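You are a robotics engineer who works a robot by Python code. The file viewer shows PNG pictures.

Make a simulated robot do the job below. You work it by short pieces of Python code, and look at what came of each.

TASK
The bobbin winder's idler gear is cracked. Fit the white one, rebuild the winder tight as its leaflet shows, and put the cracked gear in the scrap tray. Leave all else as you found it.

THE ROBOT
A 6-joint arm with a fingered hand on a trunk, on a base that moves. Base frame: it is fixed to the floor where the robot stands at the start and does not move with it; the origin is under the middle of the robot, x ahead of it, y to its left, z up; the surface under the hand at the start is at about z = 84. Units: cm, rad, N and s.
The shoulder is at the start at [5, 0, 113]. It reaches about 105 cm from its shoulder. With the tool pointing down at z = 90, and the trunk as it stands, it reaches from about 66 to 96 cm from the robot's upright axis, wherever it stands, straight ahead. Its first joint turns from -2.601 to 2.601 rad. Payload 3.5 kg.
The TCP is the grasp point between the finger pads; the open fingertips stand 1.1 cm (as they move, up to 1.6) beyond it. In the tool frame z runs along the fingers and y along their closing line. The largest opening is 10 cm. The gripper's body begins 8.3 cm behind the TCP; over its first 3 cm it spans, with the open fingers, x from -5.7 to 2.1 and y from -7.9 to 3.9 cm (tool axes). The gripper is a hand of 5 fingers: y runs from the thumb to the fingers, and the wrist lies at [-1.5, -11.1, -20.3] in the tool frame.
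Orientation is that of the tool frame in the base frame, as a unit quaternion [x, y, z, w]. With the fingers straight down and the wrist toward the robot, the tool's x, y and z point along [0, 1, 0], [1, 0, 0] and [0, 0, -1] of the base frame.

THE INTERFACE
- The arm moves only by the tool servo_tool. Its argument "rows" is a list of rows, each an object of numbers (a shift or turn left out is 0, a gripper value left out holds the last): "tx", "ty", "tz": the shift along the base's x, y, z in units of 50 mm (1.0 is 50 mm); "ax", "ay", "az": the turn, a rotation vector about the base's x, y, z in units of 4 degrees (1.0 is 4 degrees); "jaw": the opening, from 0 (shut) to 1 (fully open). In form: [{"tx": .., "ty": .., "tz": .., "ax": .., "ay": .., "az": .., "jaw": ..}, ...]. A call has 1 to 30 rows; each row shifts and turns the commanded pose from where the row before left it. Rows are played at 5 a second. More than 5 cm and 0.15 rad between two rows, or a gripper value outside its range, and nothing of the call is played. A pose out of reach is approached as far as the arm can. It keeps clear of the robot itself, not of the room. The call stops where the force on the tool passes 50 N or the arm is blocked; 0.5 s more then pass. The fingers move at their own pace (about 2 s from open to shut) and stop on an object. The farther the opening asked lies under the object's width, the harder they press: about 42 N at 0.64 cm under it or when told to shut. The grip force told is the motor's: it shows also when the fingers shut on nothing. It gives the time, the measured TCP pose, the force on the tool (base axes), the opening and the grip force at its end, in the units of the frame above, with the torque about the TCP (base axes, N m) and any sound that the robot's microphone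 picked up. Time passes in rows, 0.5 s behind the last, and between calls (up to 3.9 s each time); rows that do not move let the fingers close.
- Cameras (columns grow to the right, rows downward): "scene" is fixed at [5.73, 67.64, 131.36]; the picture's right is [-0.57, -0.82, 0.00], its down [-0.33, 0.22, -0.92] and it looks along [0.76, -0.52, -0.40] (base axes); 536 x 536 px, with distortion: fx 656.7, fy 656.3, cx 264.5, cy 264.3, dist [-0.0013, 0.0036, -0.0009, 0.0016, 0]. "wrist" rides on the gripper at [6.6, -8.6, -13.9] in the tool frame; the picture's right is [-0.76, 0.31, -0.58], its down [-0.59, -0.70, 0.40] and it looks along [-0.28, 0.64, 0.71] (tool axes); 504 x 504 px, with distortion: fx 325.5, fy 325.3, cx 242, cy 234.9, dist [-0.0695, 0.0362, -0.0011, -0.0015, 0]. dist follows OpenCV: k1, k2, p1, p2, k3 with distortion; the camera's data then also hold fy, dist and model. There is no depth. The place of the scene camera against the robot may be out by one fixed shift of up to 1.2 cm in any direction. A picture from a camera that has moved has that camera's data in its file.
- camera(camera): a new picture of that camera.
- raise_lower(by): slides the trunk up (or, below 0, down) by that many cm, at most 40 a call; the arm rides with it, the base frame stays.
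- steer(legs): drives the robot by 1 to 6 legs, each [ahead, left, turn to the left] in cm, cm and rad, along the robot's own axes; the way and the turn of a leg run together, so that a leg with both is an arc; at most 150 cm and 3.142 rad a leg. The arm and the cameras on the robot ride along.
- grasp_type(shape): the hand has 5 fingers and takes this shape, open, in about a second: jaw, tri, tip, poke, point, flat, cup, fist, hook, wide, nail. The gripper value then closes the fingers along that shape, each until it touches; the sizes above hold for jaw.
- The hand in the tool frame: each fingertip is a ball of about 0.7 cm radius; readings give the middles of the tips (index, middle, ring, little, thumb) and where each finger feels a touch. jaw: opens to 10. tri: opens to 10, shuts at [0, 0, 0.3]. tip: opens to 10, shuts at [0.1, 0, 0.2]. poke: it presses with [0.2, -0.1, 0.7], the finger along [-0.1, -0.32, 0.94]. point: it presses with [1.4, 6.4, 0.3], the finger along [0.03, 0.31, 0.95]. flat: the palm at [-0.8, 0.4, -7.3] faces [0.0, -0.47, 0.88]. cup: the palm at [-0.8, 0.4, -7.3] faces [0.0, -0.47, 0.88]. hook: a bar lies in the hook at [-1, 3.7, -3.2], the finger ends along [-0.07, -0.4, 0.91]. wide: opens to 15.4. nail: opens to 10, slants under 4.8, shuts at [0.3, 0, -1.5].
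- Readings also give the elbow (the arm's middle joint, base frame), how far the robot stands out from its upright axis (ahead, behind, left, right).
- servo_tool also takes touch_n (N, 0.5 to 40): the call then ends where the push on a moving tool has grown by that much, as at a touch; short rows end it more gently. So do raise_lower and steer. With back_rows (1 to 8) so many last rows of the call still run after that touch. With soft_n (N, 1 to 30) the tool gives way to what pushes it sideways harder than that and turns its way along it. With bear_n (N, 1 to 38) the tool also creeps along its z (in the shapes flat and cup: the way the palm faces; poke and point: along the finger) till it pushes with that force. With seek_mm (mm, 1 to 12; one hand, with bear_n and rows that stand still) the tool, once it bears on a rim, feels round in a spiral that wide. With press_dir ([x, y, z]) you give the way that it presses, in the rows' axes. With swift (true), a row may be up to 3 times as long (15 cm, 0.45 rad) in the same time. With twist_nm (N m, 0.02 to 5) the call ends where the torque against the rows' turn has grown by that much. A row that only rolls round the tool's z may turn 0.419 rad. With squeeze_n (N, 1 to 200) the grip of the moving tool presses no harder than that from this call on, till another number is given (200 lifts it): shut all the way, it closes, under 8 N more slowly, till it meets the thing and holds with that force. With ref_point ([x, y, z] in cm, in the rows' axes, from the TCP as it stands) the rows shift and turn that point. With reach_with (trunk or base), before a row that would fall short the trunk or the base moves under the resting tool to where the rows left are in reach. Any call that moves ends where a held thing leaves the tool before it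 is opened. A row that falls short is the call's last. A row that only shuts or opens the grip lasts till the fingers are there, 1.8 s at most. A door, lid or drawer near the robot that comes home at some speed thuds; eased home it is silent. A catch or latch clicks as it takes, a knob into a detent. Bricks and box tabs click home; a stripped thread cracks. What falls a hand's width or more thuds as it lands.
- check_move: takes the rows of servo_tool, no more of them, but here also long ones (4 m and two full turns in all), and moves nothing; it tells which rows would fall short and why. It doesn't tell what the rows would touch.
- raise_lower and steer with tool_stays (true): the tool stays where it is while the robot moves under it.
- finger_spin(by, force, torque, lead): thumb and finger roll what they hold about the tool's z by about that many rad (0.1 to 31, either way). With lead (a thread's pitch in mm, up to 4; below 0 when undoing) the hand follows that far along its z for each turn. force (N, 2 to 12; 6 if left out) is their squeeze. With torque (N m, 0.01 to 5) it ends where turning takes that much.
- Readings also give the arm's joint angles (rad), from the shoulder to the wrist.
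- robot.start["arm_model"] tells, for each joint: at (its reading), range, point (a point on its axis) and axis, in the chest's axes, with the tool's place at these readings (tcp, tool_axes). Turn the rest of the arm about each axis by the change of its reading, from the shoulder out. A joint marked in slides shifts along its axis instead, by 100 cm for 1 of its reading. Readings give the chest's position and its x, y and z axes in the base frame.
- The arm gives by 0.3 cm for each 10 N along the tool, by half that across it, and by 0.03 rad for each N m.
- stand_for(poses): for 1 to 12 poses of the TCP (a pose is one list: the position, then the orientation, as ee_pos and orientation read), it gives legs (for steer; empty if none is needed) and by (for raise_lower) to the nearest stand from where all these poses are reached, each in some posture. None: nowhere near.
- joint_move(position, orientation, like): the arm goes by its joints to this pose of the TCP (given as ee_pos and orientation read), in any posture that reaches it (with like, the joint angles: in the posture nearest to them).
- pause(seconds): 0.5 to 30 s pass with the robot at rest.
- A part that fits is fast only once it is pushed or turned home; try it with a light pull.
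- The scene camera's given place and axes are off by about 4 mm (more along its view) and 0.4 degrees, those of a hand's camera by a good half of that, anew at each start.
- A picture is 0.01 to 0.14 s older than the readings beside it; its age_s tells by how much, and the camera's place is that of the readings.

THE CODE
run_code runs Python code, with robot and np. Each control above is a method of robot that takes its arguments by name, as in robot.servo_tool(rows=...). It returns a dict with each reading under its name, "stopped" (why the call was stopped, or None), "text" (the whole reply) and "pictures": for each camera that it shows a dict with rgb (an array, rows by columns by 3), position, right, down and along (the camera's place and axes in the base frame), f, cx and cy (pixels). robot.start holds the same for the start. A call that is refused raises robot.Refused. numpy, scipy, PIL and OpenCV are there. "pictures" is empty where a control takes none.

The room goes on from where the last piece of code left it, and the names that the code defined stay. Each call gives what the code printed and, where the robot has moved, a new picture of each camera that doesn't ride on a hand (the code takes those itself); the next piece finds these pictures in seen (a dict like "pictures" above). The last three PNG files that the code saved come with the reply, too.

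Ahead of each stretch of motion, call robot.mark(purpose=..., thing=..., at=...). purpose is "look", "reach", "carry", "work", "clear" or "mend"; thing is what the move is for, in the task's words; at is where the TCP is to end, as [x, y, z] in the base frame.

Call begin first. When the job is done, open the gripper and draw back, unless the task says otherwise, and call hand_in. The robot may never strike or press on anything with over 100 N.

Request:
begin()

```text
The code runs in /workdir/runs/start0.
time: 0.0
ee_pos: [61.38, 42.03, 114.7]
orientation: [0.707, 0.707, -0.001, 0.001]
force: [0.7, -0.5, 0.3]
wrist_torque: [0.04, 0.03, -0.02]
finger_gap: 10.01
grip_force: 0.1
shape: jaw
fingertips: [[0.55, 5.53, -0.07], [-1.06, 5.77, 0.38], [-2.78, 5.69, 0.03], [-4.28, 5.3, -2.09], [0.08, -5.8, 0.24]]
joint angles: [-0.728, 1.922, 0.0, 0.166, -0.417, -1.422, 0.684]
elbow: [42.88, 34.3, 131.56]
trunk travel left (down, up): [-62.5, 8.5]
robot x, y, heading: [0.11, 0.02, -0.0]
stands out: [68.4, 31.0, 50.5, 31.0]
chest position: [-0.19, 0.19, 112.97]
chest axes: [[1.0, 0.0, 0.0008], [0.0, 1.0, -0.0016], [-0.0008, 0.0016, 1.0]]
at 0 s; pictures: scene
```

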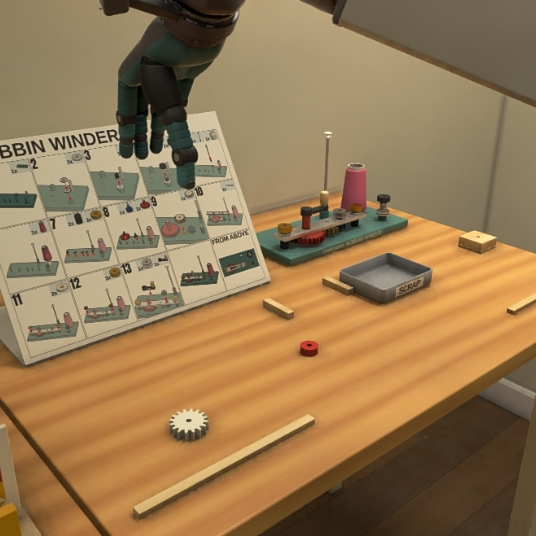

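```python
import numpy as np, cv2
from PIL import Image
print({k:(v if k!='pictures' else list(v)) for k,v in robot.start.items()})
r=robot.camera(camera='wrist'); print(r.keys()); print(r['text'])
w=r['pictures']['wrist']; print({k:v for k,v in w.items() if k!='rgb'})
s=robot.camera(camera='scene')['pictures']['scene']; print({k:v for k,v in s.items() if k!='rgb'})
def up(img,box,k,name):
    x0,y0,x1,y1=box
    Image.fromarray(img[y0:y1,x0:x1]).resize(((x1-x0)*k,(y1-y0)*k),Image.LANCZOS).save(name)
up(w['rgb'],(0,0,504,504),2,'w.png')
up(s['rgb'],(0,100,280,380),4,'leaf.png')
up(s['rgb'],(240,120,450,320),5,'wind.png')
```

```text
{'stopped': None, 'text': 'time: 0.0\nee_pos: [61.38, 42.03, 114.7]\norientation: [0.707, 0.707, -0.001, 0.001]\nforce: [0.7, -0.5, 0.3]\nwrist_torque: [0.04, 0.03, -0.02]\nfinger_gap: 10.01\ngrip_force: 0.1\nshape: jaw\nfingertips: [[0.55, 5.53, -0.07], [-1.06, 5.77, 0.38], [-2.78, 5.69, 0.03], [-4.28, 5.3, -2.09], [0.08, -5.8, 0.24]]\njoint angles: [-0.728, 1.922, 0.0, 0.166, -0.417, -1.422, 0.684]\nelbow: [42.88, 34.3, 131.56]\ntrunk travel left (down, up): [-62.5, 8.5]\nrobot x, y, heading: [0.11, 0.02, -0.0]\nstands out: [68.4, 31.0, 50.5, 31.0]\nchest position: [-0.19, 0.19, 112.97]\nchest axes: [[1.0, 0.0, 0.0008], [0.0, 1.0, -0.0016], [-0.0008, 0.0016, 1.0]]', 'time': 0.0, 'ee_pos': [61.38, 42.03, 114.7], 'orientation': [0.707, 0.707, -0.001, 0.001], 'force': [0.7, -0.5, 0.3], 'wrist_torque': [0.04, 0.03, -0.02], 'finger_gap': 10.01, 'grip_force': 0.1, 'shape': 'jaw', 'fingertips': [[0.55, 5.53, -0.07], [-1.06, 5.77, 0.38], [-2.78, 5.69, 0.03], [-4.28, 5.3, -2.09], [0.08, -5.8, 0.24]], 'joint angles': [-0.728, 1.922, 0.0, 0.166, -0.417, -1.422, 0.684], 'elbow': [42.88, 34.3, 131.56], 'trunk travel left (down, up)': [-62.5, 8.5], 'robot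 x, y, heading': [0.11, 0.02, -0.0], 'stands out': [68.4, 31.0, 50.5, 31.0], 'chest position': [-0.19, 0.19, 112.97], 'chest axes': [[1.0, 0.0, 0.0008], [0.0, 1.0, -0.0016], [-0.0008, 0.0016, 1.0]], 'pictures': ['scene', 'wrist'], 'arm_model': {'at': [-0.7278, 1.92178, 0.0, 0.16528, -0.41626, -1.42279, 0.68365], 'range': [[-2.56563, 2.56563], [0.66323, 2.40855], [0.0, 0.0], [0.0, 0.33161], [-2.86234, 2.86234], [-2.00713, 2.00713], [-3.00197, 3.00197]], 'point': [[5.08, -0.16, -12.97], [5.09, -0.18, 0.03], [30.34, 22.29, 12.42], [43.34, 33.85, 18.8], [43.34, 33.85, 18.8], [50.35, 40.09, 22.24], [54.26, 40.1, 17.05]], 'axis': [[-0.0008, 0.0016, -1.0], [0.6652, -0.7467, -0.0017], [0.0, 0.0, 0.0], [0.7014, 0.6241, 0.3443], [0.7014, 0.6241, 0.3443], [0.5049, -0.776, 0.3781], [0.6011, 0.0017, -0.7992]], 'slides': [False, False, False, True, False, False, False], 'tcp': [61.45, 41.64, 1.94], 'tool_axes': [[-0.0001, 1.0, 0.0021], [1.0, 0.0001, -0.0009], [-0.0009, 0.0021, -1.0]]}}
dict_keys(['stopped', 'text', 'taken', 'pictures'])
taken
{'position': array([ 52.65,  48.77, 128.72]), 'right': array([ 0.3068, -0.7565,  0.5776]), 'down': array([-0.7034, -0.5891, -0.3979]), 'along': array([ 0.6412, -0.2842, -0.7128]), 'f': 325.5, 'cx': 242.0, 'cy': 234.9, 'fy': 325.3, 'dist': array([-0.0695,  0.0362, -0.0011, -0.0015,  0.    ]), 'model': 'radial', 'age_s': 0.036}
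{'position': array([  5.73,  67.64, 131.36]), 'right': array([-0.5669, -0.8238,  0.    ]), 'down': array([-0.3261,  0.2244, -0.9183]), 'along': array([ 0.7565, -0.5206, -0.3959]), 'f': 656.7, 'cx': 264.5, 'cy': 264.3, 'fy': 656.3, 'dist': array([-0.0013,  0.0036, -0.0009,  0.0016,  0.    ]), 'model': 'radial', 'age_s': 0.063}
at 0 s; pictures: w.png, leaf.png, wind.png
```

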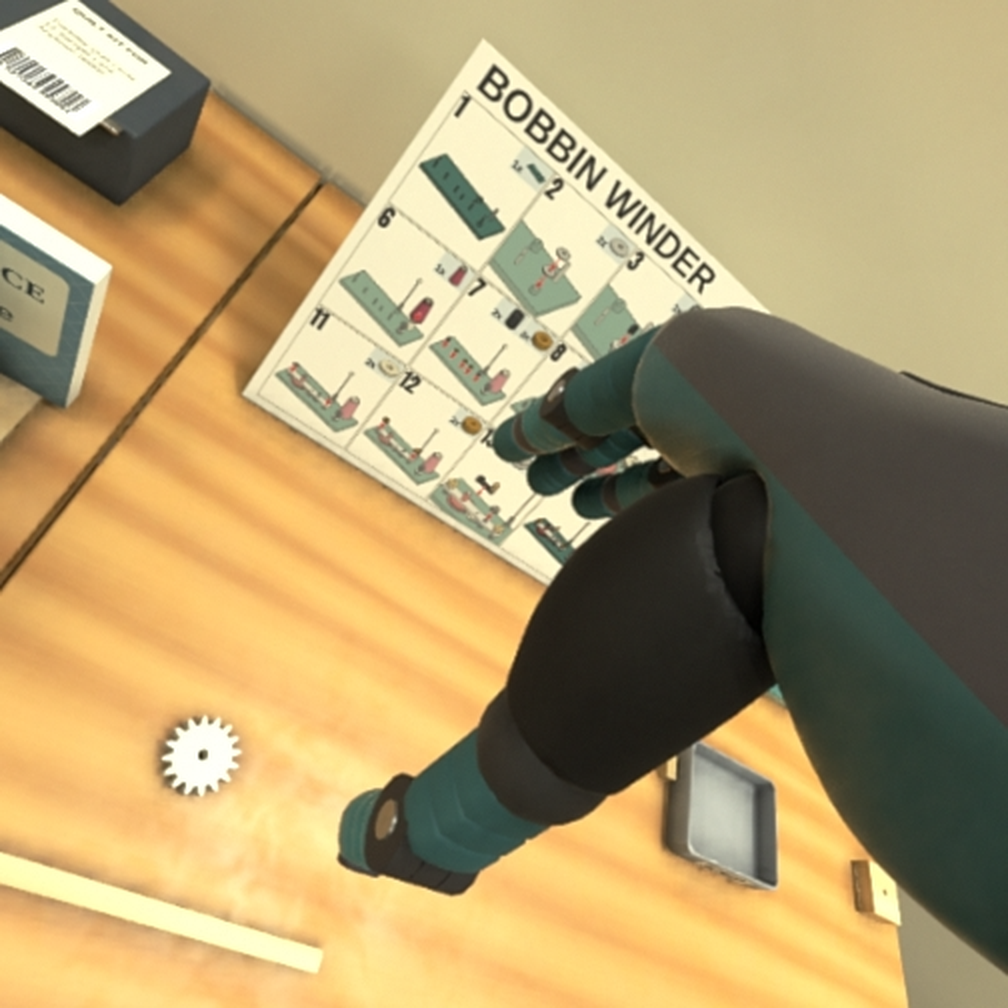

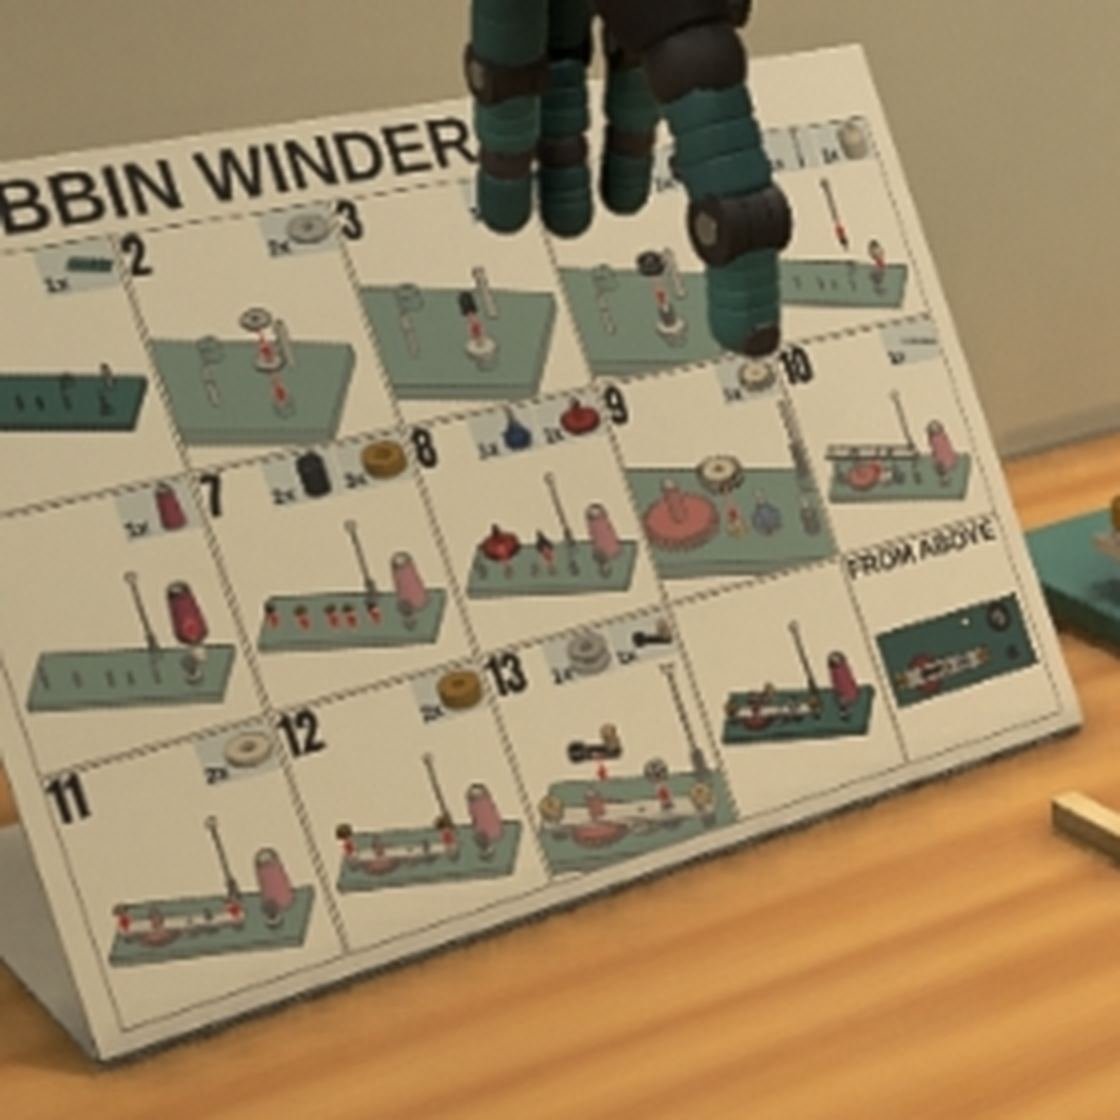

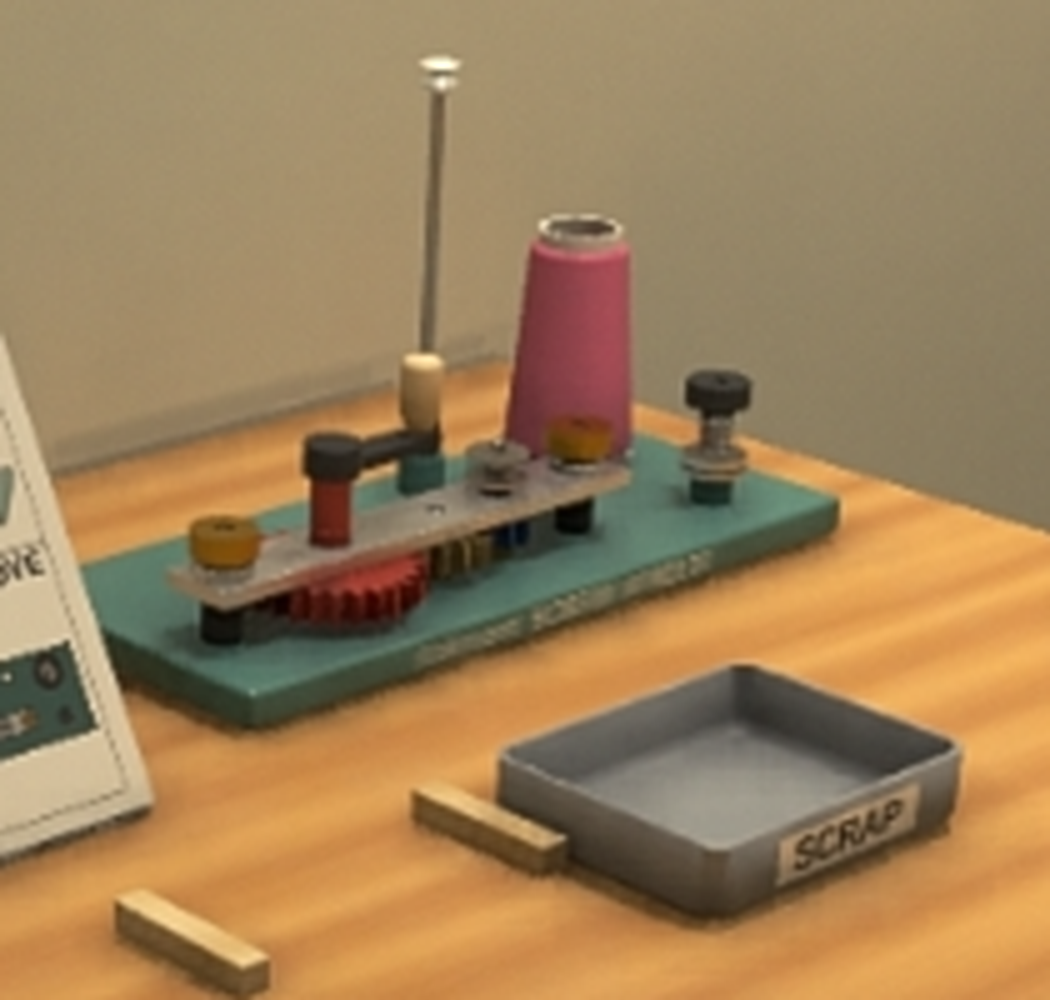

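```python
from scipy.spatial.transform import Rotation as Rot
def K(c): return np.array([[c['f'],0,c['cx']],[0,c.get('fy',c['f']),c['cy']],[0,0,1.]])
def Rm(c):
    M=np.array([c['right'],c['down'],c['along']],float); U,_,Vt=np.linalg.svd(M); return U@Vt
def ray(c,u,v):
    p=cv2.undistortPointsIter(np.array([[[u,v]]],float),K(c),np.array(c['dist'],float),None,None,(3,50,1e-9))[0,0]
    d=Rm(c).T@np.array([p[0],p[1],1.]); return d/np.linalg.norm(d)
def onz(c,u,v,z):
    d=ray(c,u,v); o=np.array(c['position']); return o+d*(z-o[2])/d[2]
def proj(c,P):
    P=np.atleast_2d(np.array(P,float)); X=(P-np.array(c['position']))@Rm(c).T
    return cv2.projectPoints(X,np.zeros(3),np.zeros(3),K(c),np.array(c['dist'],float))[0][:,0]
def tri(obs):
    A=np.zeros((3,3));b=np.zeros(3)
    for c,u,v in obs:
        d=ray(c,u,v);M=np.eye(3)-np.outer(d,d);A+=M;b+=M@np.array(c['position'])
    P=np.linalg.solve(A,b)
    return P,[np.round(proj(c,P)[0]-[u,v],1).tolist() for c,u,v in obs]
np.set_printoptions(precision=2,suppress=True,linewidth=160)
s0=s;w0=w
print('white gear',tri([(s,188.5,420.5),(w,101,377)]))
print('leaflet BL',tri([(s,25,364),(w,122,197)]))
print('long stick end',tri([(s,314,418),(w,160,476)]))
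print('block hole',tri([(s,477,235),(w,442,446)]))
for n,u,v,z in [('red',309,345,85),('base FL bot',290,265.5,84),('base FR bot',407.5,225.5,84),('base BL',256,252,84),('tray near',382,303,84),('tray R',431,287,84),('tray L',340,283,84),('leaf BR',270,282,84),('leaf BL',25,364,84),
 ('stick1',264,305,84),('stick1',292,319,84),('stick2',323,284,84),('stick2',351,295,84),('long',135,519,84),('long',314,423,84),('stick3',508,314,84),('tablecorner',340,192,84),('edge',536,345,84),('edge',262,536,84),('block',477,247,84)]:
    print(n,onz(s,u,v,z))
up(s['rgb'],(0,0,536,536),2,'s.png')
```

```text
white gear (array([59.59, 40.89, 86.92]), [[-1.1, 0.2], [0.6, 0.8]])
leaflet BL (array([81.86, 52.06, 86.66]), [[1.3, 0.2], [-0.5, -1.0]])
long stick end (array([53.38, 28.46, 85.65]), [[-3.1, 1.5], [2.4, 2.6]])
block hole (array([ 76.6 , -28.29,  88.43]), [[-0.5, 0.8], [1.0, 0.4]])
red [67.5  17.64 85.  ]
base FL bot [93.16  1.86 84.  ]
base FR bot [ 96.17 -31.2   84.  ]
base BL [102.03   3.34  84.  ]
tray near [72.65 -1.25 84.  ]
tray R [ 72.35 -12.25  84.  ]
tray L [82.27 -0.68 84.  ]
leaf BR [89.38  8.93 84.  ]
leaf BL [86.53 51.26 84.  ]
stick1 [82.78 14.72 84.  ]
stick1 [76.46 13.87 84.  ]
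stick2 [83.6   1.96 84.  ]
stick2 [77.67  0.89 84.  ]
long [52.39 50.63 84.  ]
long [54.38 27.16 84.  ]
stick3 [ 58.83 -14.63  84.  ]
tablecorner [122.57 -35.17  84.  ]
edge [50.63 -9.89 84.  ]
edge [43.77 41.77 84.  ]
block [ 79.86 -33.33  84.  ]
at 0 s; pictures: s.png
```

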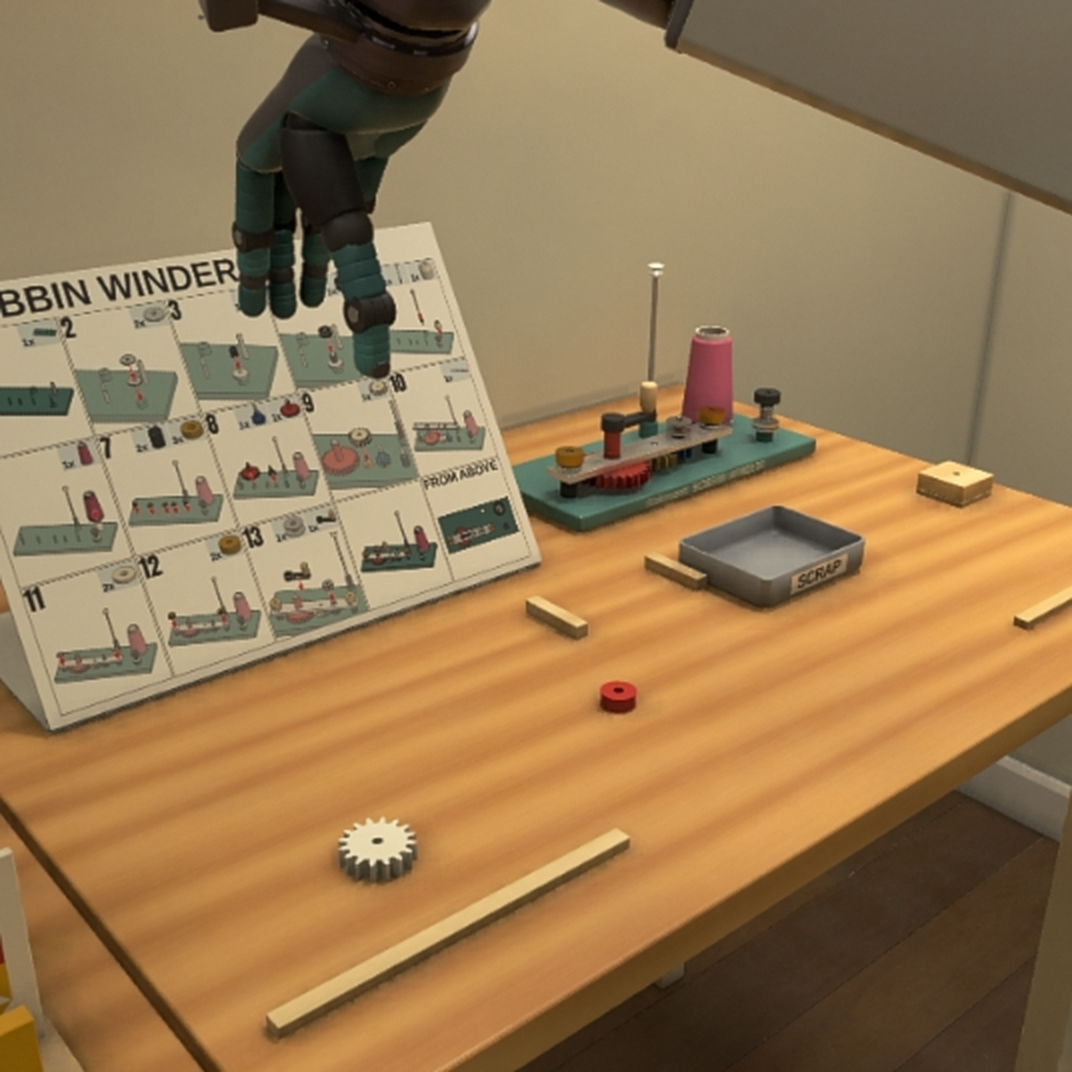

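```python
import pickle,os
PIC={}
def snap(name,cam='wrist',n=4):
    ims=[]
    for i in range(n):
        c=robot.camera(camera=cam)['pictures'][cam]; ims.append(c['rgb'].astype(float))
    c=dict(c); c['rgb']=np.clip(np.mean(ims,0)+.5,0,255).astype(np.uint8)
    c['tcp']=np.array(last['ee_pos']); c['q']=np.array(last['orientation']); c['tips']=last.get('fingertips')
    PIC[name]=c; return c
def show(r,keys=('time','ee_pos','orientation','force','wrist_torque','finger_gap','grip_force','stopped')):
    print({k:r.get(k) for k in keys})
last=robot.start
snap('s0','scene'); snap('w0')
robot.mark(purpose='reach',thing='bobbin winder',at=[70.4,42,114.7])
last=robot.steer(legs=[[9,0,0]]); print(last['text'])
c=snap('w1'); up(c['rgb'],(0,0,504,504),2,'w.png')
```

```text
time: 1.5
ee_pos: [69.96, 41.91, 114.82]
orientation: [0.707, 0.707, 0.0, 0.001]
force: [0.0, -0.2, 0.4]
wrist_torque: [0.04, -0.01, 0.03]
finger_gap: 10.01
grip_force: 0.0
shape: jaw
fingertips: [[0.55, 5.53, -0.07], [-1.06, 5.77, 0.38], [-2.78, 5.69, 0.03], [-4.28, 5.3, -2.09], [0.08, -5.8, 0.24]]
joint angles: [-0.728, 1.922, 0.0, 0.166, -0.417, -1.422, 0.682]
elbow: [52.29, 34.15, 131.74]
trunk travel left (down, up): [-62.5, 8.5]
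robot x, y, heading: [8.91, 0.08, -0.0]
stands out: [68.4, 31.6, 50.5, 31.0]
chest position: [8.8, 0.25, 113.04]
chest axes: [[1.0, -0.0002, 0.0006], [0.0002, 1.0, -0.0016], [-0.0006, 0.0016, 1.0]]
at 1 s; pictures: scene, w.png
```

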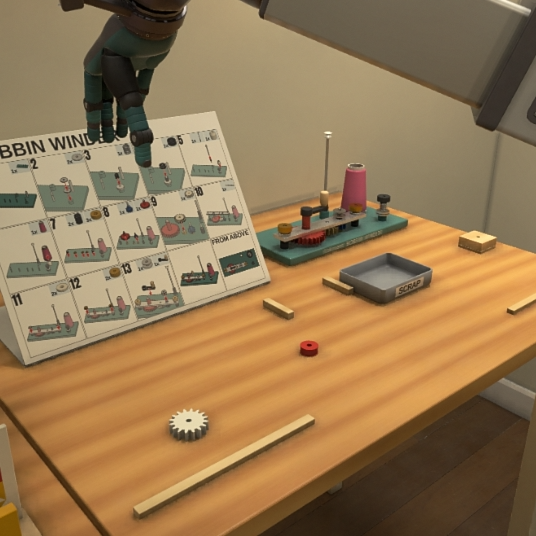

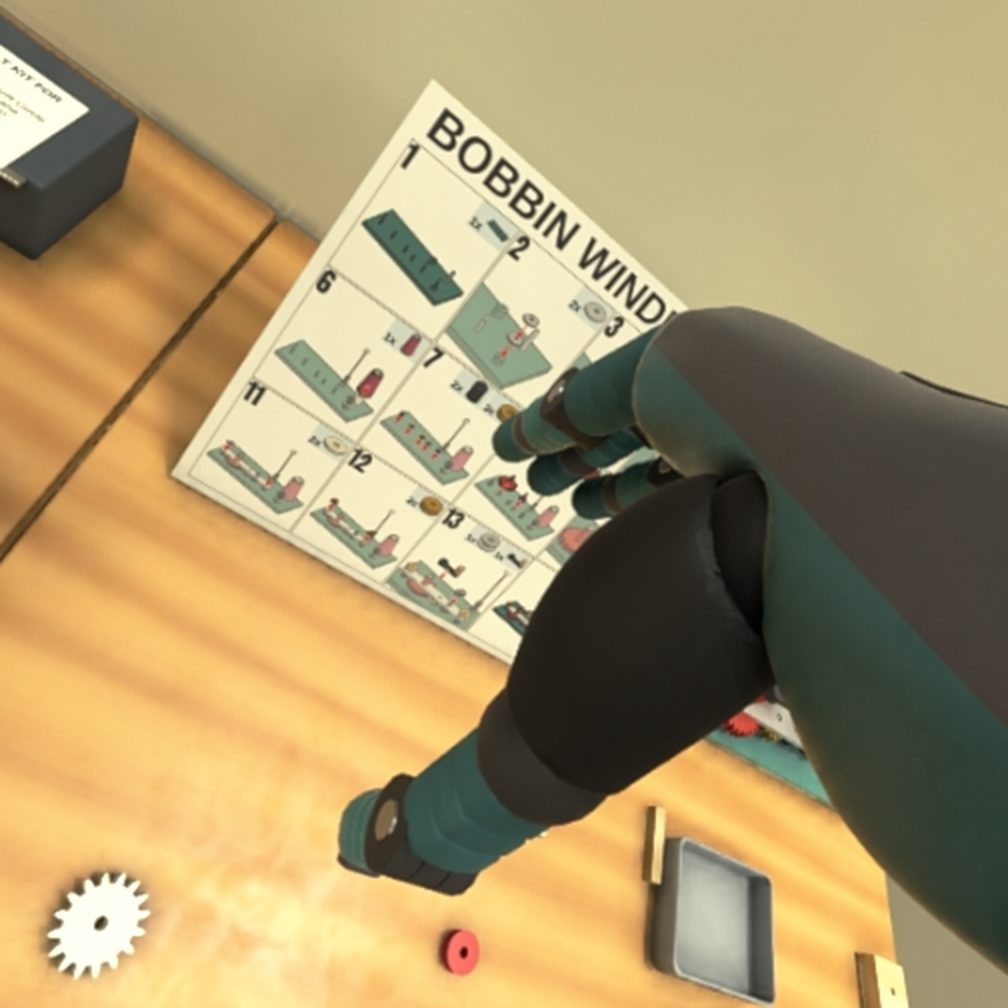

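```python
w0=PIC['w0'];w1=PIC['w1'];s0=PIC['s0']
print(w0['position'],w1['position'])
print('TL',tri([(w0,241.5,19.5),(w1,216.5,39.5)]))
print('BL',tri([(w0,121.5,197),(w1,85.5,236.5),(s0,25,364)]))
print('gear',tri([(w0,101,377),(w1,50,461),(s0,188.5,420.5)]))
print('red',tri([(w1,231,476),(s0,309,345)]))
print('blockhole',tri([(w0,442,446),(w1,446,496),(s0,478,236)]))
def wcam(p,R):
    Rt=R.as_matrix()
    return dict(position=np.array(p)+Rt@np.array([6.6,-8.6,-13.9]),right=Rt@CR[0],down=Rt@CR[1],along=Rt@CR[2],f=325.5,fy=325.3,cx=242,cy=234.9,dist=w0['dist'])
CR=Rm(w0)@Rot.from_quat(w0['q']).as_matrix()
print(CR, Rot.from_quat(w0['q']).inv().apply(w0['position']-w0['tcp']), Rot.from_quat(w1['q']).inv().apply(w1['position']-w1['tcp']))
R0=Rot.from_quat([0.70711,0.70711,0,0])
BL=np.array([82.,52.,86]);BR=onz(s0,270,282,86);TL=tri([(w0,241.5,19.5),(w1,216.5,39.5)])[0];TR=TL+BR-BL
print(BR,TR,proj(s0,TR))
for p in [(76,15,104),(76,10,104),(78,8,104),(76,12,108)]:
    c=wcam(p,R0); print(p,proj(c,[TL,TR,BL,BR,(BL+BR)/2]).round().tolist())
```

```text
[ 52.65  48.77 128.72] [ 61.46  48.52 128.73]
TL (array([100.37,  53.61, 109.73]), [[0.4, 0.7], [-0.5, -0.7]])
BL (array([82.16, 52.01, 86.43]), [[1.0, -1.3], [-1.4, 0.3], [1.2, 0.5]])
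gear (array([59.79, 40.8 , 86.7 ]), [[1.8, -0.4], [-1.2, 1.6], [-1.1, 0.7]])
red (array([65.27, 19.55, 86.64]), [[0.7, 0.5], [-0.6, 0.5]])
blockhole (array([ 76.96, -29.16,  87.95]), [[0.8, -0.1], [0.0, 0.4], [-0.4, 0.7]])
[[-0.76  0.31 -0.58]
 [-0.59 -0.7   0.4 ]
 [-0.28  0.64  0.71]] [  6.7   -8.73 -14.04] [  6.59  -8.48 -13.93]
[85.85 11.41 86.  ] [104.21  13.02 109.73] [[200.76 119.95]]
(76, 15, 104) [[-381.0, -1041.0], [372.0, 60.0], [-324.0, -2.0], [199.0, 285.0], [23.0, 185.0]]
(76, 10, 104) [[-1053.0, -2143.0], [339.0, 21.0], [-553.0, -123.0], [163.0, 260.0], [-27.0, 150.0]]
(78, 8, 104) [[-2235.0, -3903.0], [321.0, 10.0], [-890.0, -244.0], [139.0, 264.0], [-70.0, 147.0]]
(76, 12, 108) [[-380.0, -796.0], [322.0, 67.0], [-354.0, 11.0], [164.0, 281.0], [-7.0, 186.0]]
at 1 s; pictures: none, as the robot has not moved
```

```python
def curR(): return Rot.from_quat(last['orientation'])
def yawR(deg): return Rot.from_euler('z',deg,degrees=True)*R0
def mkrows(p0,Ra,wps,jaw=None,j0=None,vmax=3.5,wmax=0.12,ease=True,nmin=1):
    # wps: list of (pos,Rot); piecewise path, eased at both ends
    P=[np.array(p0,float)]+[np.array(w[0],float) for w in wps]; Rs=[Ra]+[w[1] for w in wps]
    L=[max(np.linalg.norm(P[i+1]-P[i])/vmax,(Rs[i+1]*Rs[i].inv()).magnitude()/wmax,1e-6) for i in range(len(wps))]
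    S=np.r_[0,np.cumsum(L)]; T=S[-1]
    n=max(nmin,int(np.ceil(T+(1.0 if ease and T>1 else 0))))
    wgt=np.ones(n)
    if ease and n>=3: wgt[0]=wgt[-1]=0.5
    ss=np.cumsum(wgt)/wgt.sum()*T
    rows=[];pp=P[0];Rp=Ra
    for k,s_ in enumerate(ss):
        i=min(np.searchsorted(S,s_-1e-9)-1,len(L)-1); i=max(i,0); t=min(1,(s_-S[i])/L[i])
        p=P[i]+t*(P[i+1]-P[i]); R=Rot.from_rotvec(t*(Rs[i+1]*Rs[i].inv()).as_rotvec())*Rs[i]
        d=(p-pp)/5; a=np.degrees((R*Rp.inv()).as_rotvec())/4
        row=dict(tx=d[0],ty=d[1],tz=d[2],ax=a[0],ay=a[1],az=a[2]); row={k_:float(v) for k_,v in row.items()}
        if jaw is not None: row['jaw']=float(jaw)
        rows.append(row);pp=p;Rp=R
    return rows
LOG=[]
def run(rows,**kw):
    global last
    last=robot.servo_tool(rows=rows,**kw); LOG.append({k:v for k,v in last.items() if k!='pictures'})
    return last
CMD={'p':np.array(last['ee_pos']),'R':curR()}
def go(wps,jaw=None,vmax=3.5,wmax=0.12,ease=True,nmin=1,extra=0,frm=None,**kw):
    p0,Ra=(CMD['p'],CMD['R']) if frm is None else frm
    wps=[(w[0],w[1] if w[1] is not None else Ra) for w in wps]
    rows=mkrows(p0,Ra,wps,jaw,vmax=vmax,wmax=wmax,ease=ease,nmin=nmin)+[{}]*extra
    r=run(rows,**kw)
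    if r['stopped']: CMD['p']=np.array(r['ee_pos']);CMD['R']=curR()
    else: CMD['p']=np.array(wps[-1][0],float);CMD['R']=wps[-1][1]
    show(r); return r
robot.mark(purpose='reach',thing='crank of the bobbin winder',at=[74,20,106])
last=robot.grasp_type(shape='tip'); print(last['text'])
go([((74,20,106),R0)],jaw=0.5); print(last['text'])
c=snap('w2'); up(c['rgb'],(0,0,504,504),2,'w.png'); up(c['rgb'],(0,30,330,340),4,'w2.png')
```

```text
time: 2.4
ee_pos: [70.0, 42.03, 114.96]
orientation: [0.707, 0.707, 0.0, 0.001]
force: [-0.1, 0.2, -0.3]
wrist_torque: [-0.01, -0.01, 0.02]
finger_gap: 9.96
grip_force: 0.0
shape: tip
fingertips: [[0.06, 5.5, -0.08], [-0.87, -1.09, -3.0], [-2.39, -1.5, -3.57], [-3.51, -1.4, -4.21], [0.08, -5.8, 0.24]]
joint angles: [-0.728, 1.922, 0.0, 0.166, -0.417, -1.422, 0.684]
elbow: [52.29, 34.15, 131.74]
trunk travel left (down, up): [-62.5, 8.5]
robot x, y, heading: [8.87, 0.08, -0.0]
stands out: [67.7, 31.6, 50.5, 31.0]
chest position: [8.77, 0.08, 112.9]
chest axes: [[1.0, 0.0, 0.0008], [0.0, 1.0, -0.0016], [-0.0008, 0.0016, 1.0]]
{'time': 5.1, 'ee_pos': [74.46, 20.01, 106.16], 'orientation': [0.707, 0.707, 0.0, 0.001], 'force': [-1.3, -0.5, 0.7], 'wrist_torque': [-0.02, 0.0, -0.03], 'finger_gap': 5.26, 'grip_force': 0.0, 'stopped': None}
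time: 5.1
ee_pos: [74.46, 20.01, 106.16]
orientation: [0.707, 0.707, 0.0, 0.001]
force: [-1.3, -0.5, 0.7]
wrist_torque: [-0.02, 0.0, -0.03]
finger_gap: 5.26
grip_force: 0.0
shape: tip
fingertips: [[0.01, 3.21, 0.45], [-0.89, -1.06, -3.29], [-2.31, -1.63, -4.12], [-3.44, -1.61, -4.81], [0.0, -3.23, 0.3]]
joint angles: [-0.356, 1.82, 0.0, 0.065, -0.227, -1.213, 0.368]
elbow: [54.49, 14.84, 123.95]
joints allow a turn about the tool's z of: [1.571, -1.222]
trunk travel left (down, up): [-62.5, 8.5]
robot x, y, heading: [8.87, 0.08, -0.0]
stands out: [69.6, 31.6, 31.0, 31.0]
chest position: [8.69, 0.1, 112.9]
chest axes: [[1.0, -0.0001, 0.0007], [0.0001, 1.0, -0.0011], [-0.0007, 0.0011, 1.0]]
at 5 s; pictures: scene, w.png, w2.png
```

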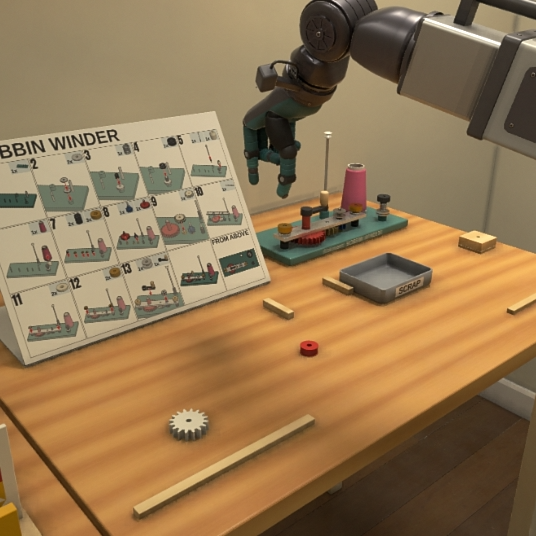

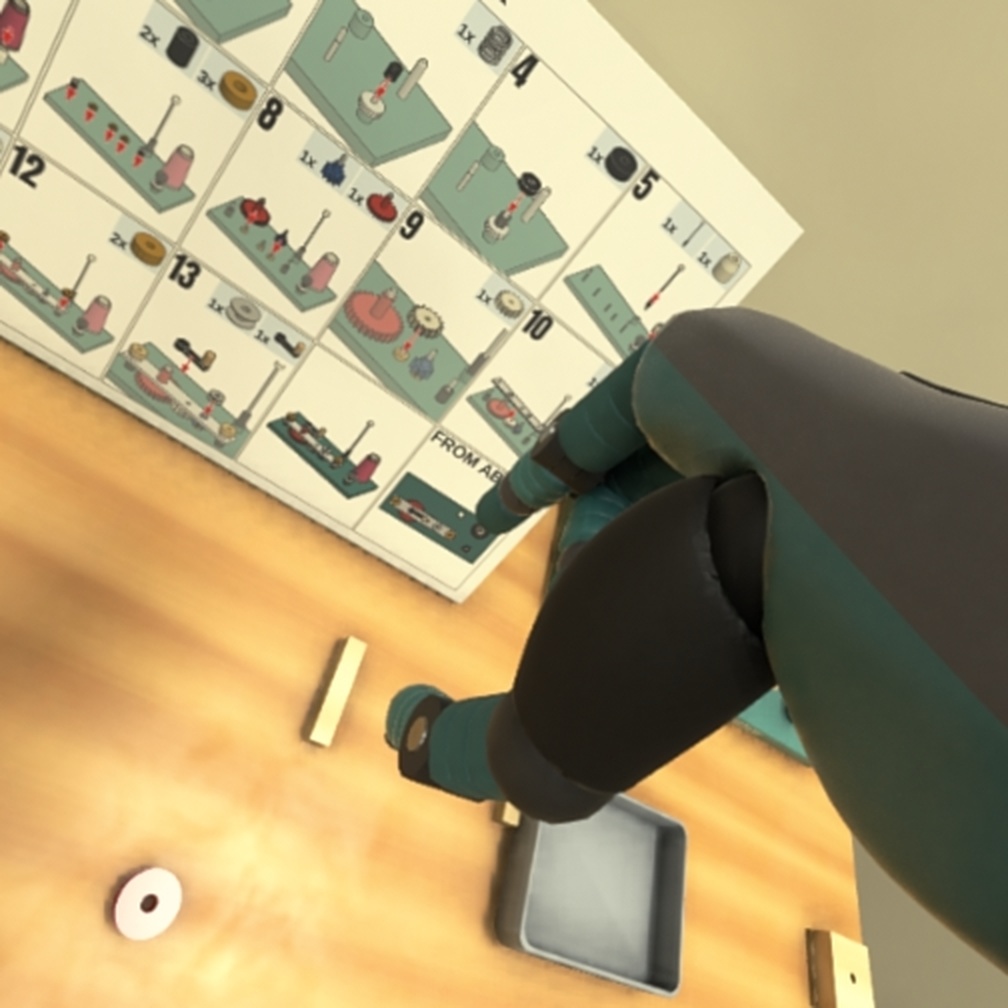

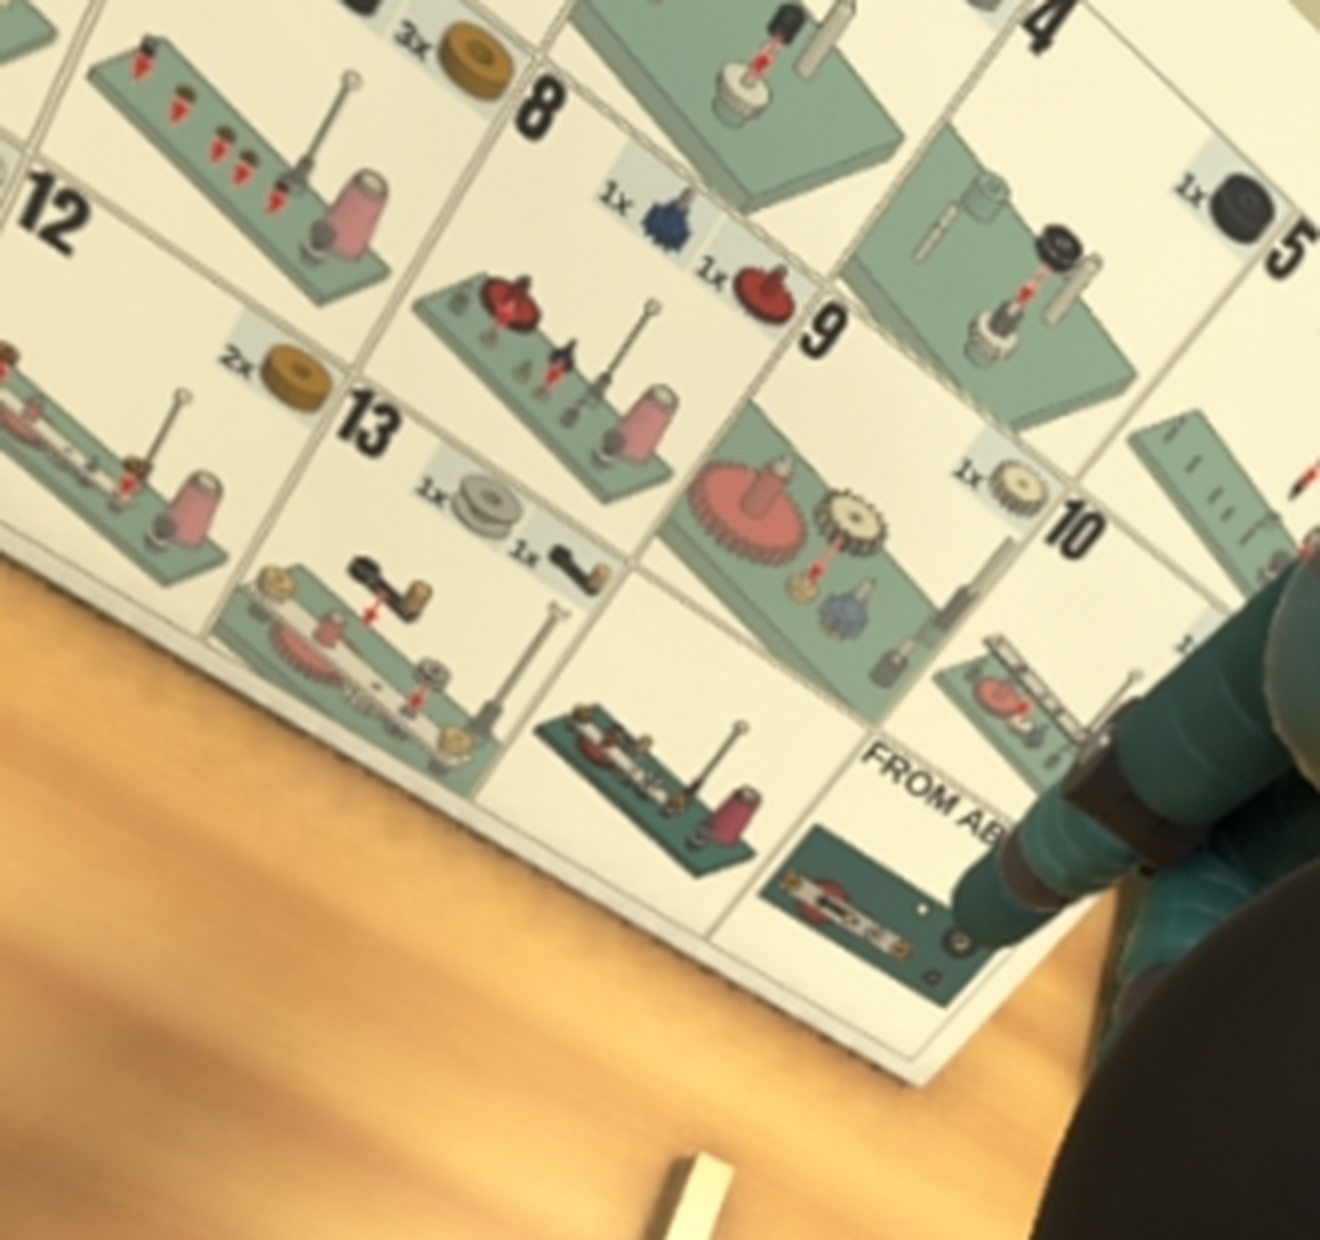

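```python
w2=PIC['w2']; s2=snap('s2','scene')
print(w2['position'],curR().inv().apply(w2['position']-w2['tcp']))
BR,e=tri([(w2,229.5,301),(s0,270,282)]);print('BR',BR,e)
TR,e=tri([(w2,401.5,115),(s0,214.5,111)]);print('TR',TR,e)
BL=tri([(w0,121.5,197),(w1,85.5,236.5),(s0,25,364)])[0]
print('red',tri([(w1,231,476),(s0,309,345),(w2,74.5,451.5)]))
print('blockhole',tri([(w0,442,446),(w1,446,496),(s0,478,236),(w2,426.5,489)]))
def rect(c,O,U,V,W,H):
    uu,vv=np.meshgrid((np.arange(W)+.5)/W,(np.arange(H)+.5)/H)
    P=O+uu.reshape(-1,1)*U+vv.reshape(-1,1)*V
    X=(P-np.array(c['position']))@Rm(c).T; x=X[:,0]/X[:,2];y=X[:,1]/X[:,2];k1,k2,p1,p2,k3=c['dist'];r2=x*x+y*y
    f=1+k1*r2+k2*r2*r2; xd=x*f+2*p1*x*y+p2*(r2+2*x*x); yd=y*f+p1*(r2+2*y*y)+2*p2*x*y
    mx=(xd*c['f']+c['cx']).reshape(H,W).astype(np.float32); my=(yd*c['fy']+c['cy']).reshape(H,W).astype(np.float32)
    return cv2.remap(c['rgb'],mx,my,cv2.INTER_LANCZOS4)
TL=TR+BL-BR
im=rect(w2,TL,BR-BL,BR-TR,2000,1400); Image.fromarray(im[450:,400:]).save('a.png')
im=rect(w1,TL,BR-BL,BR-TR,2000,1400); Image.fromarray(im[450:,:1300]).save('b.png')
up(s2['rgb'],(262,170,412,270),9,'c.png')
```

```text
[ 65.66  26.74 120.12] [  6.71  -8.78 -13.98]
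BR [86.29 10.99 85.72] [[-0.3, -0.6], [0.6, -0.0]]
TR [100.25  12.46 111.53] [[1.6, -2.3], [0.7, 1.4]]
red (array([65.47, 19.3 , 86.42]), [[1.7, -0.7], [-0.1, 0.8], [-2.0, 1.0]])
blockhole (array([ 77.2 , -29.53,  87.78]), [[0.9, -0.8], [0.0, -0.6], [-0.2, 0.8], [-0.2, 2.1]])
at 5 s; pictures: a.png, b.png, c.png
```

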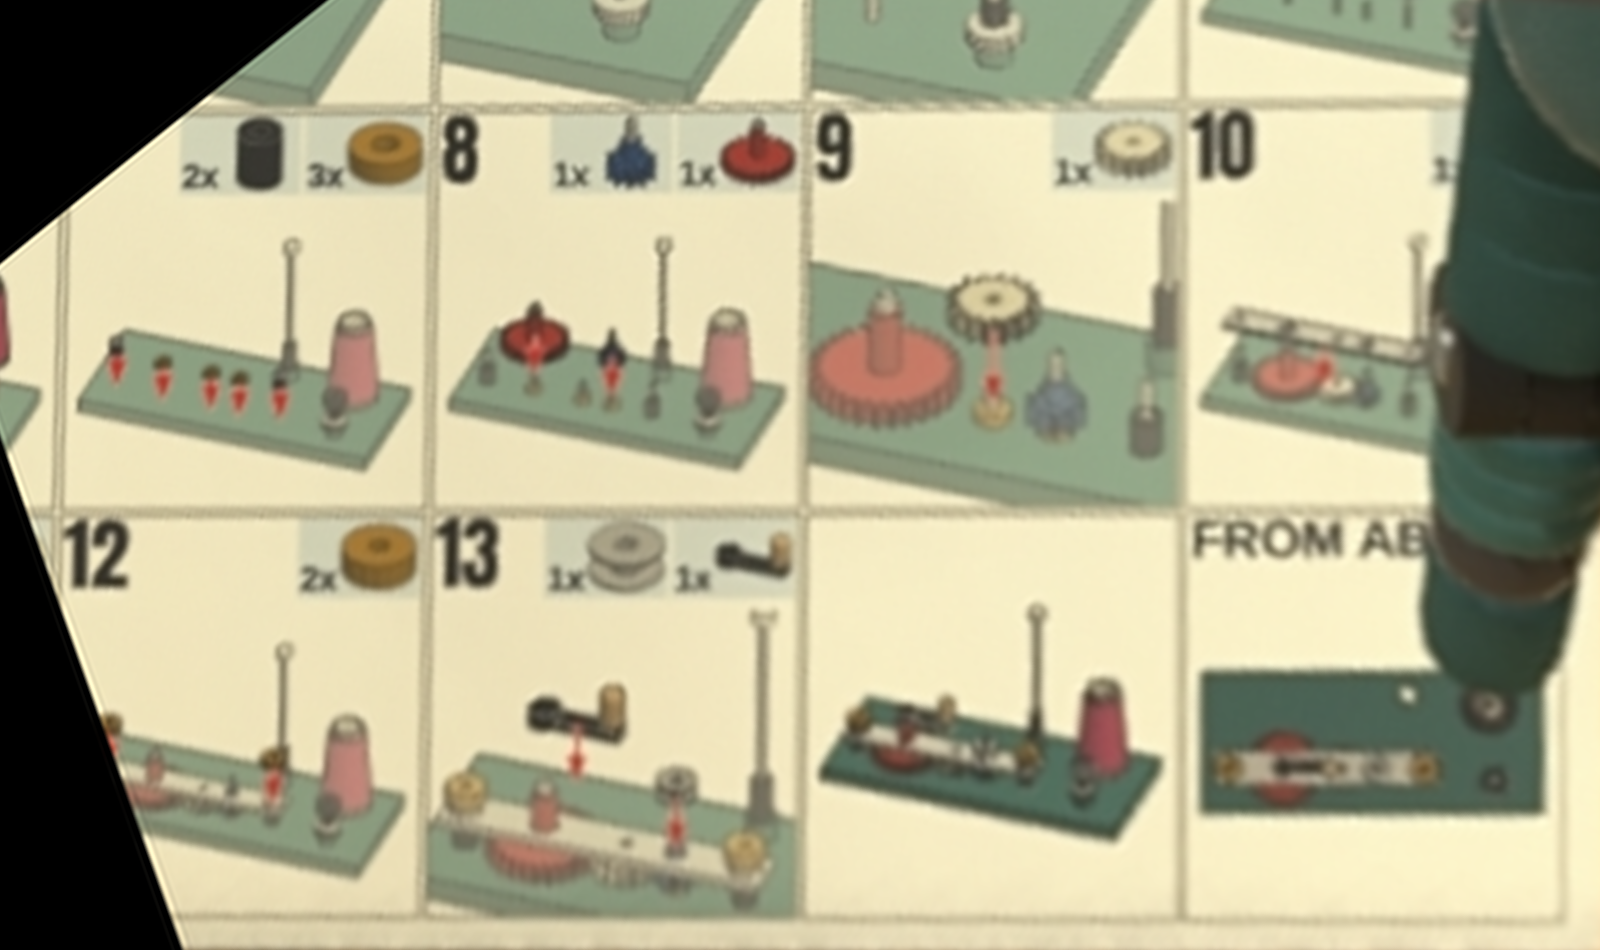

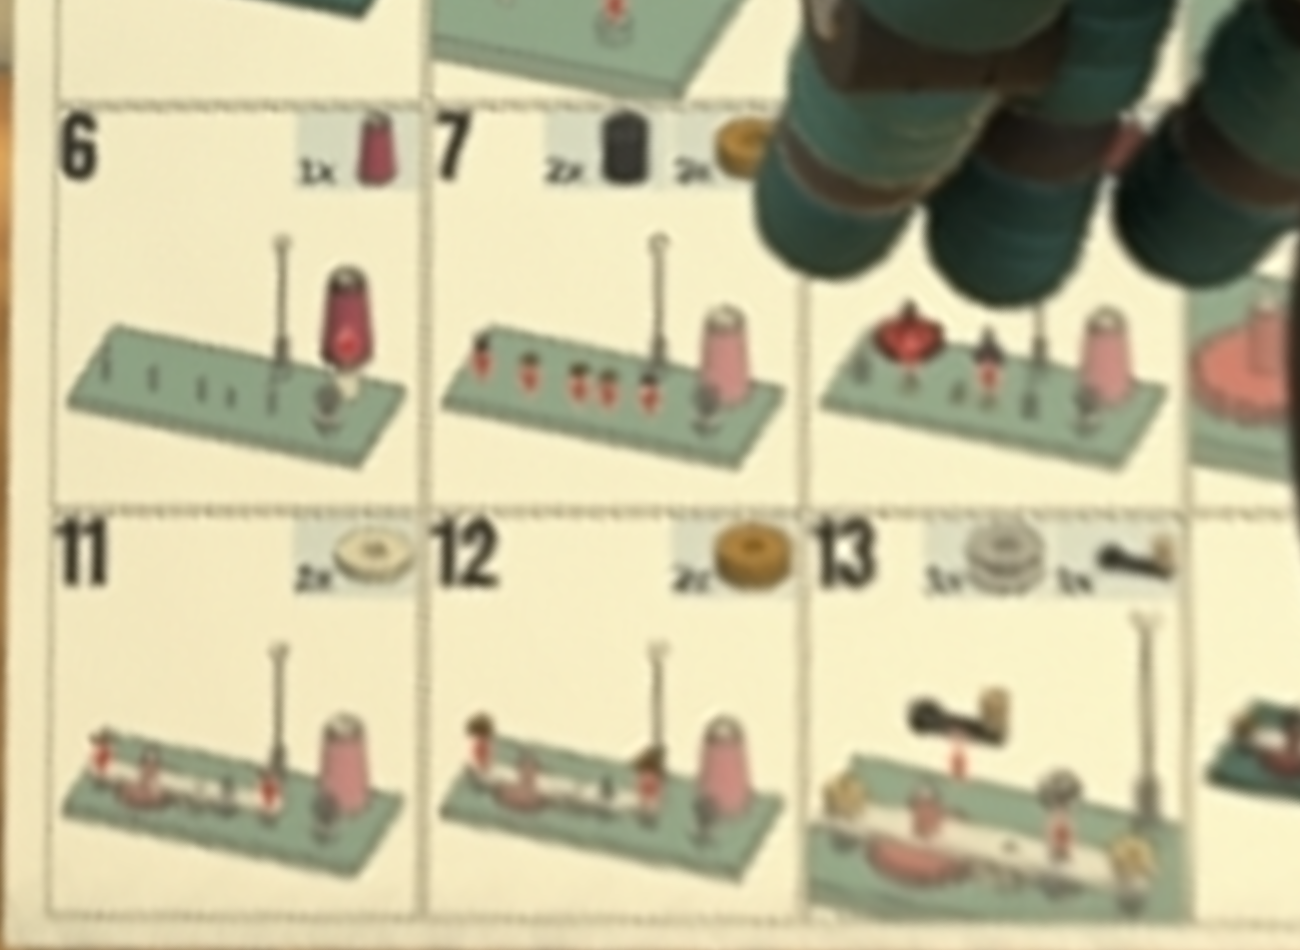

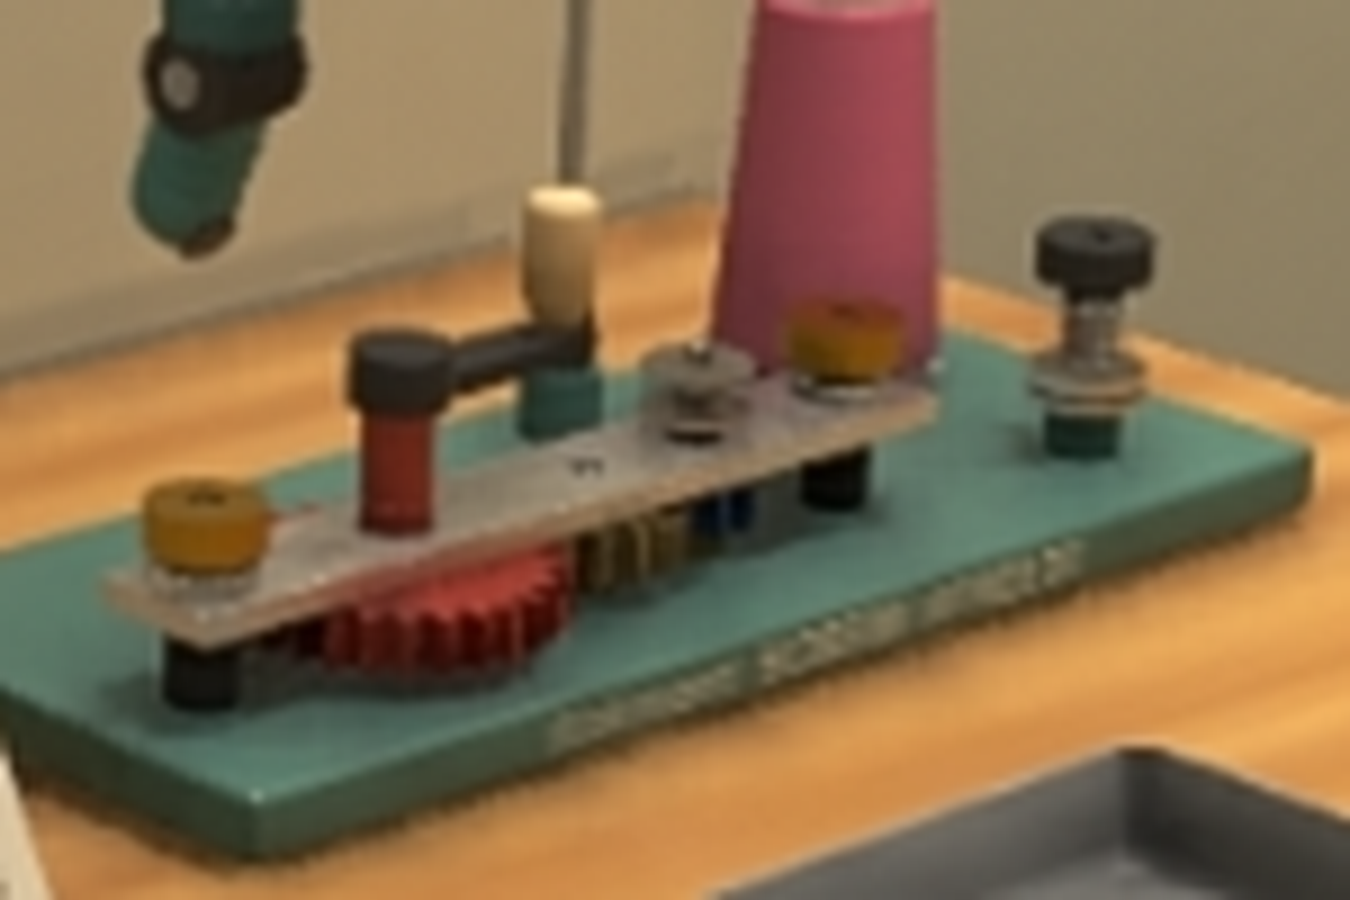

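```python
def sp(u,v): return 262+(u+.5)/9-.5,170+(v+.5)/9-.5
FL=onz(s2,*sp(255,858),85.4);FR=onz(s2,*sp(1310,500),85.4);print(FL,FR,np.linalg.norm(FR-FL))
ux=(FR-FL)/np.linalg.norm(FR-FL); vx=np.cross([0,0,1],ux)
def onplane(c,u,v,P,n):
    d=ray(c,u,v);o=np.array(c['position']);return o+d*((P-o)@n)/(d@n)
print('top',onplane(s2,*sp(255,797),FL,vx))
E={}
for n,u,v,off in [('nutL',205,497,4.3),('hub',400,347,4.3),('knob',562,200,4.3),('idler',588,465,4.3),('bob',698,362,4.3),('nutR',845,312,4.3),('spacerL',200,695,4.3),('tens',1097,235,3.3)]:
    E[n]=onplane(s2,*sp(u,v),FL+vx*off,vx);print(n,E[n])
E['mast']=onplane(s2,328,133,FL+vx*11.5,vx);E['cone']=onplane(s2,356,166,FL+vx*10.4,vx);print(E['mast'],E['cone'])
def sim(p,R,pts,bg):
    c=wcam(p,R);im=cv2.resize(bg['rgb'],None,fx=1,fy=1).copy()
    for n,P in pts.items():
        u,v=proj(c,P)[0]
        if abs(u)<2000 and abs(v)<2000: cv2.circle(im,(int(u),int(v)),3,(0,0,255),-1);cv2.putText(im,n,(int(u)+4,int(v)),0,.4,(0,0,255),1)
    return im
ims=[sim(p,R0,E,w2) for p in [(88,-4,103),(90,-10,103),(94,-4,100),(94,-13,100)]]
Image.fromarray(np.vstack([np.hstack(ims[:2]),np.hstack(ims[2:])])).save('a.png')
```

```text
[90.8   3.66 85.4 ] [ 93.71 -28.38  85.4 ] 32.171034837266134
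top [90.8   3.69 86.7 ]
nutL [95.3   1.68 91.17]
hub [95.77 -3.54 93.2 ]
knob [96.18 -8.01 95.43]
idler [96.27 -9.08 89.39]
bob [ 96.56 -12.27  90.99]
nutR [ 96.97 -16.8   91.16]
spacerL [95.29  1.74 86.93]
tens [ 96.61 -23.92  91.74]
[104.04 -15.04 104.14] [103.61 -22.49  96.53]
at 5 s; pictures: a.png
```

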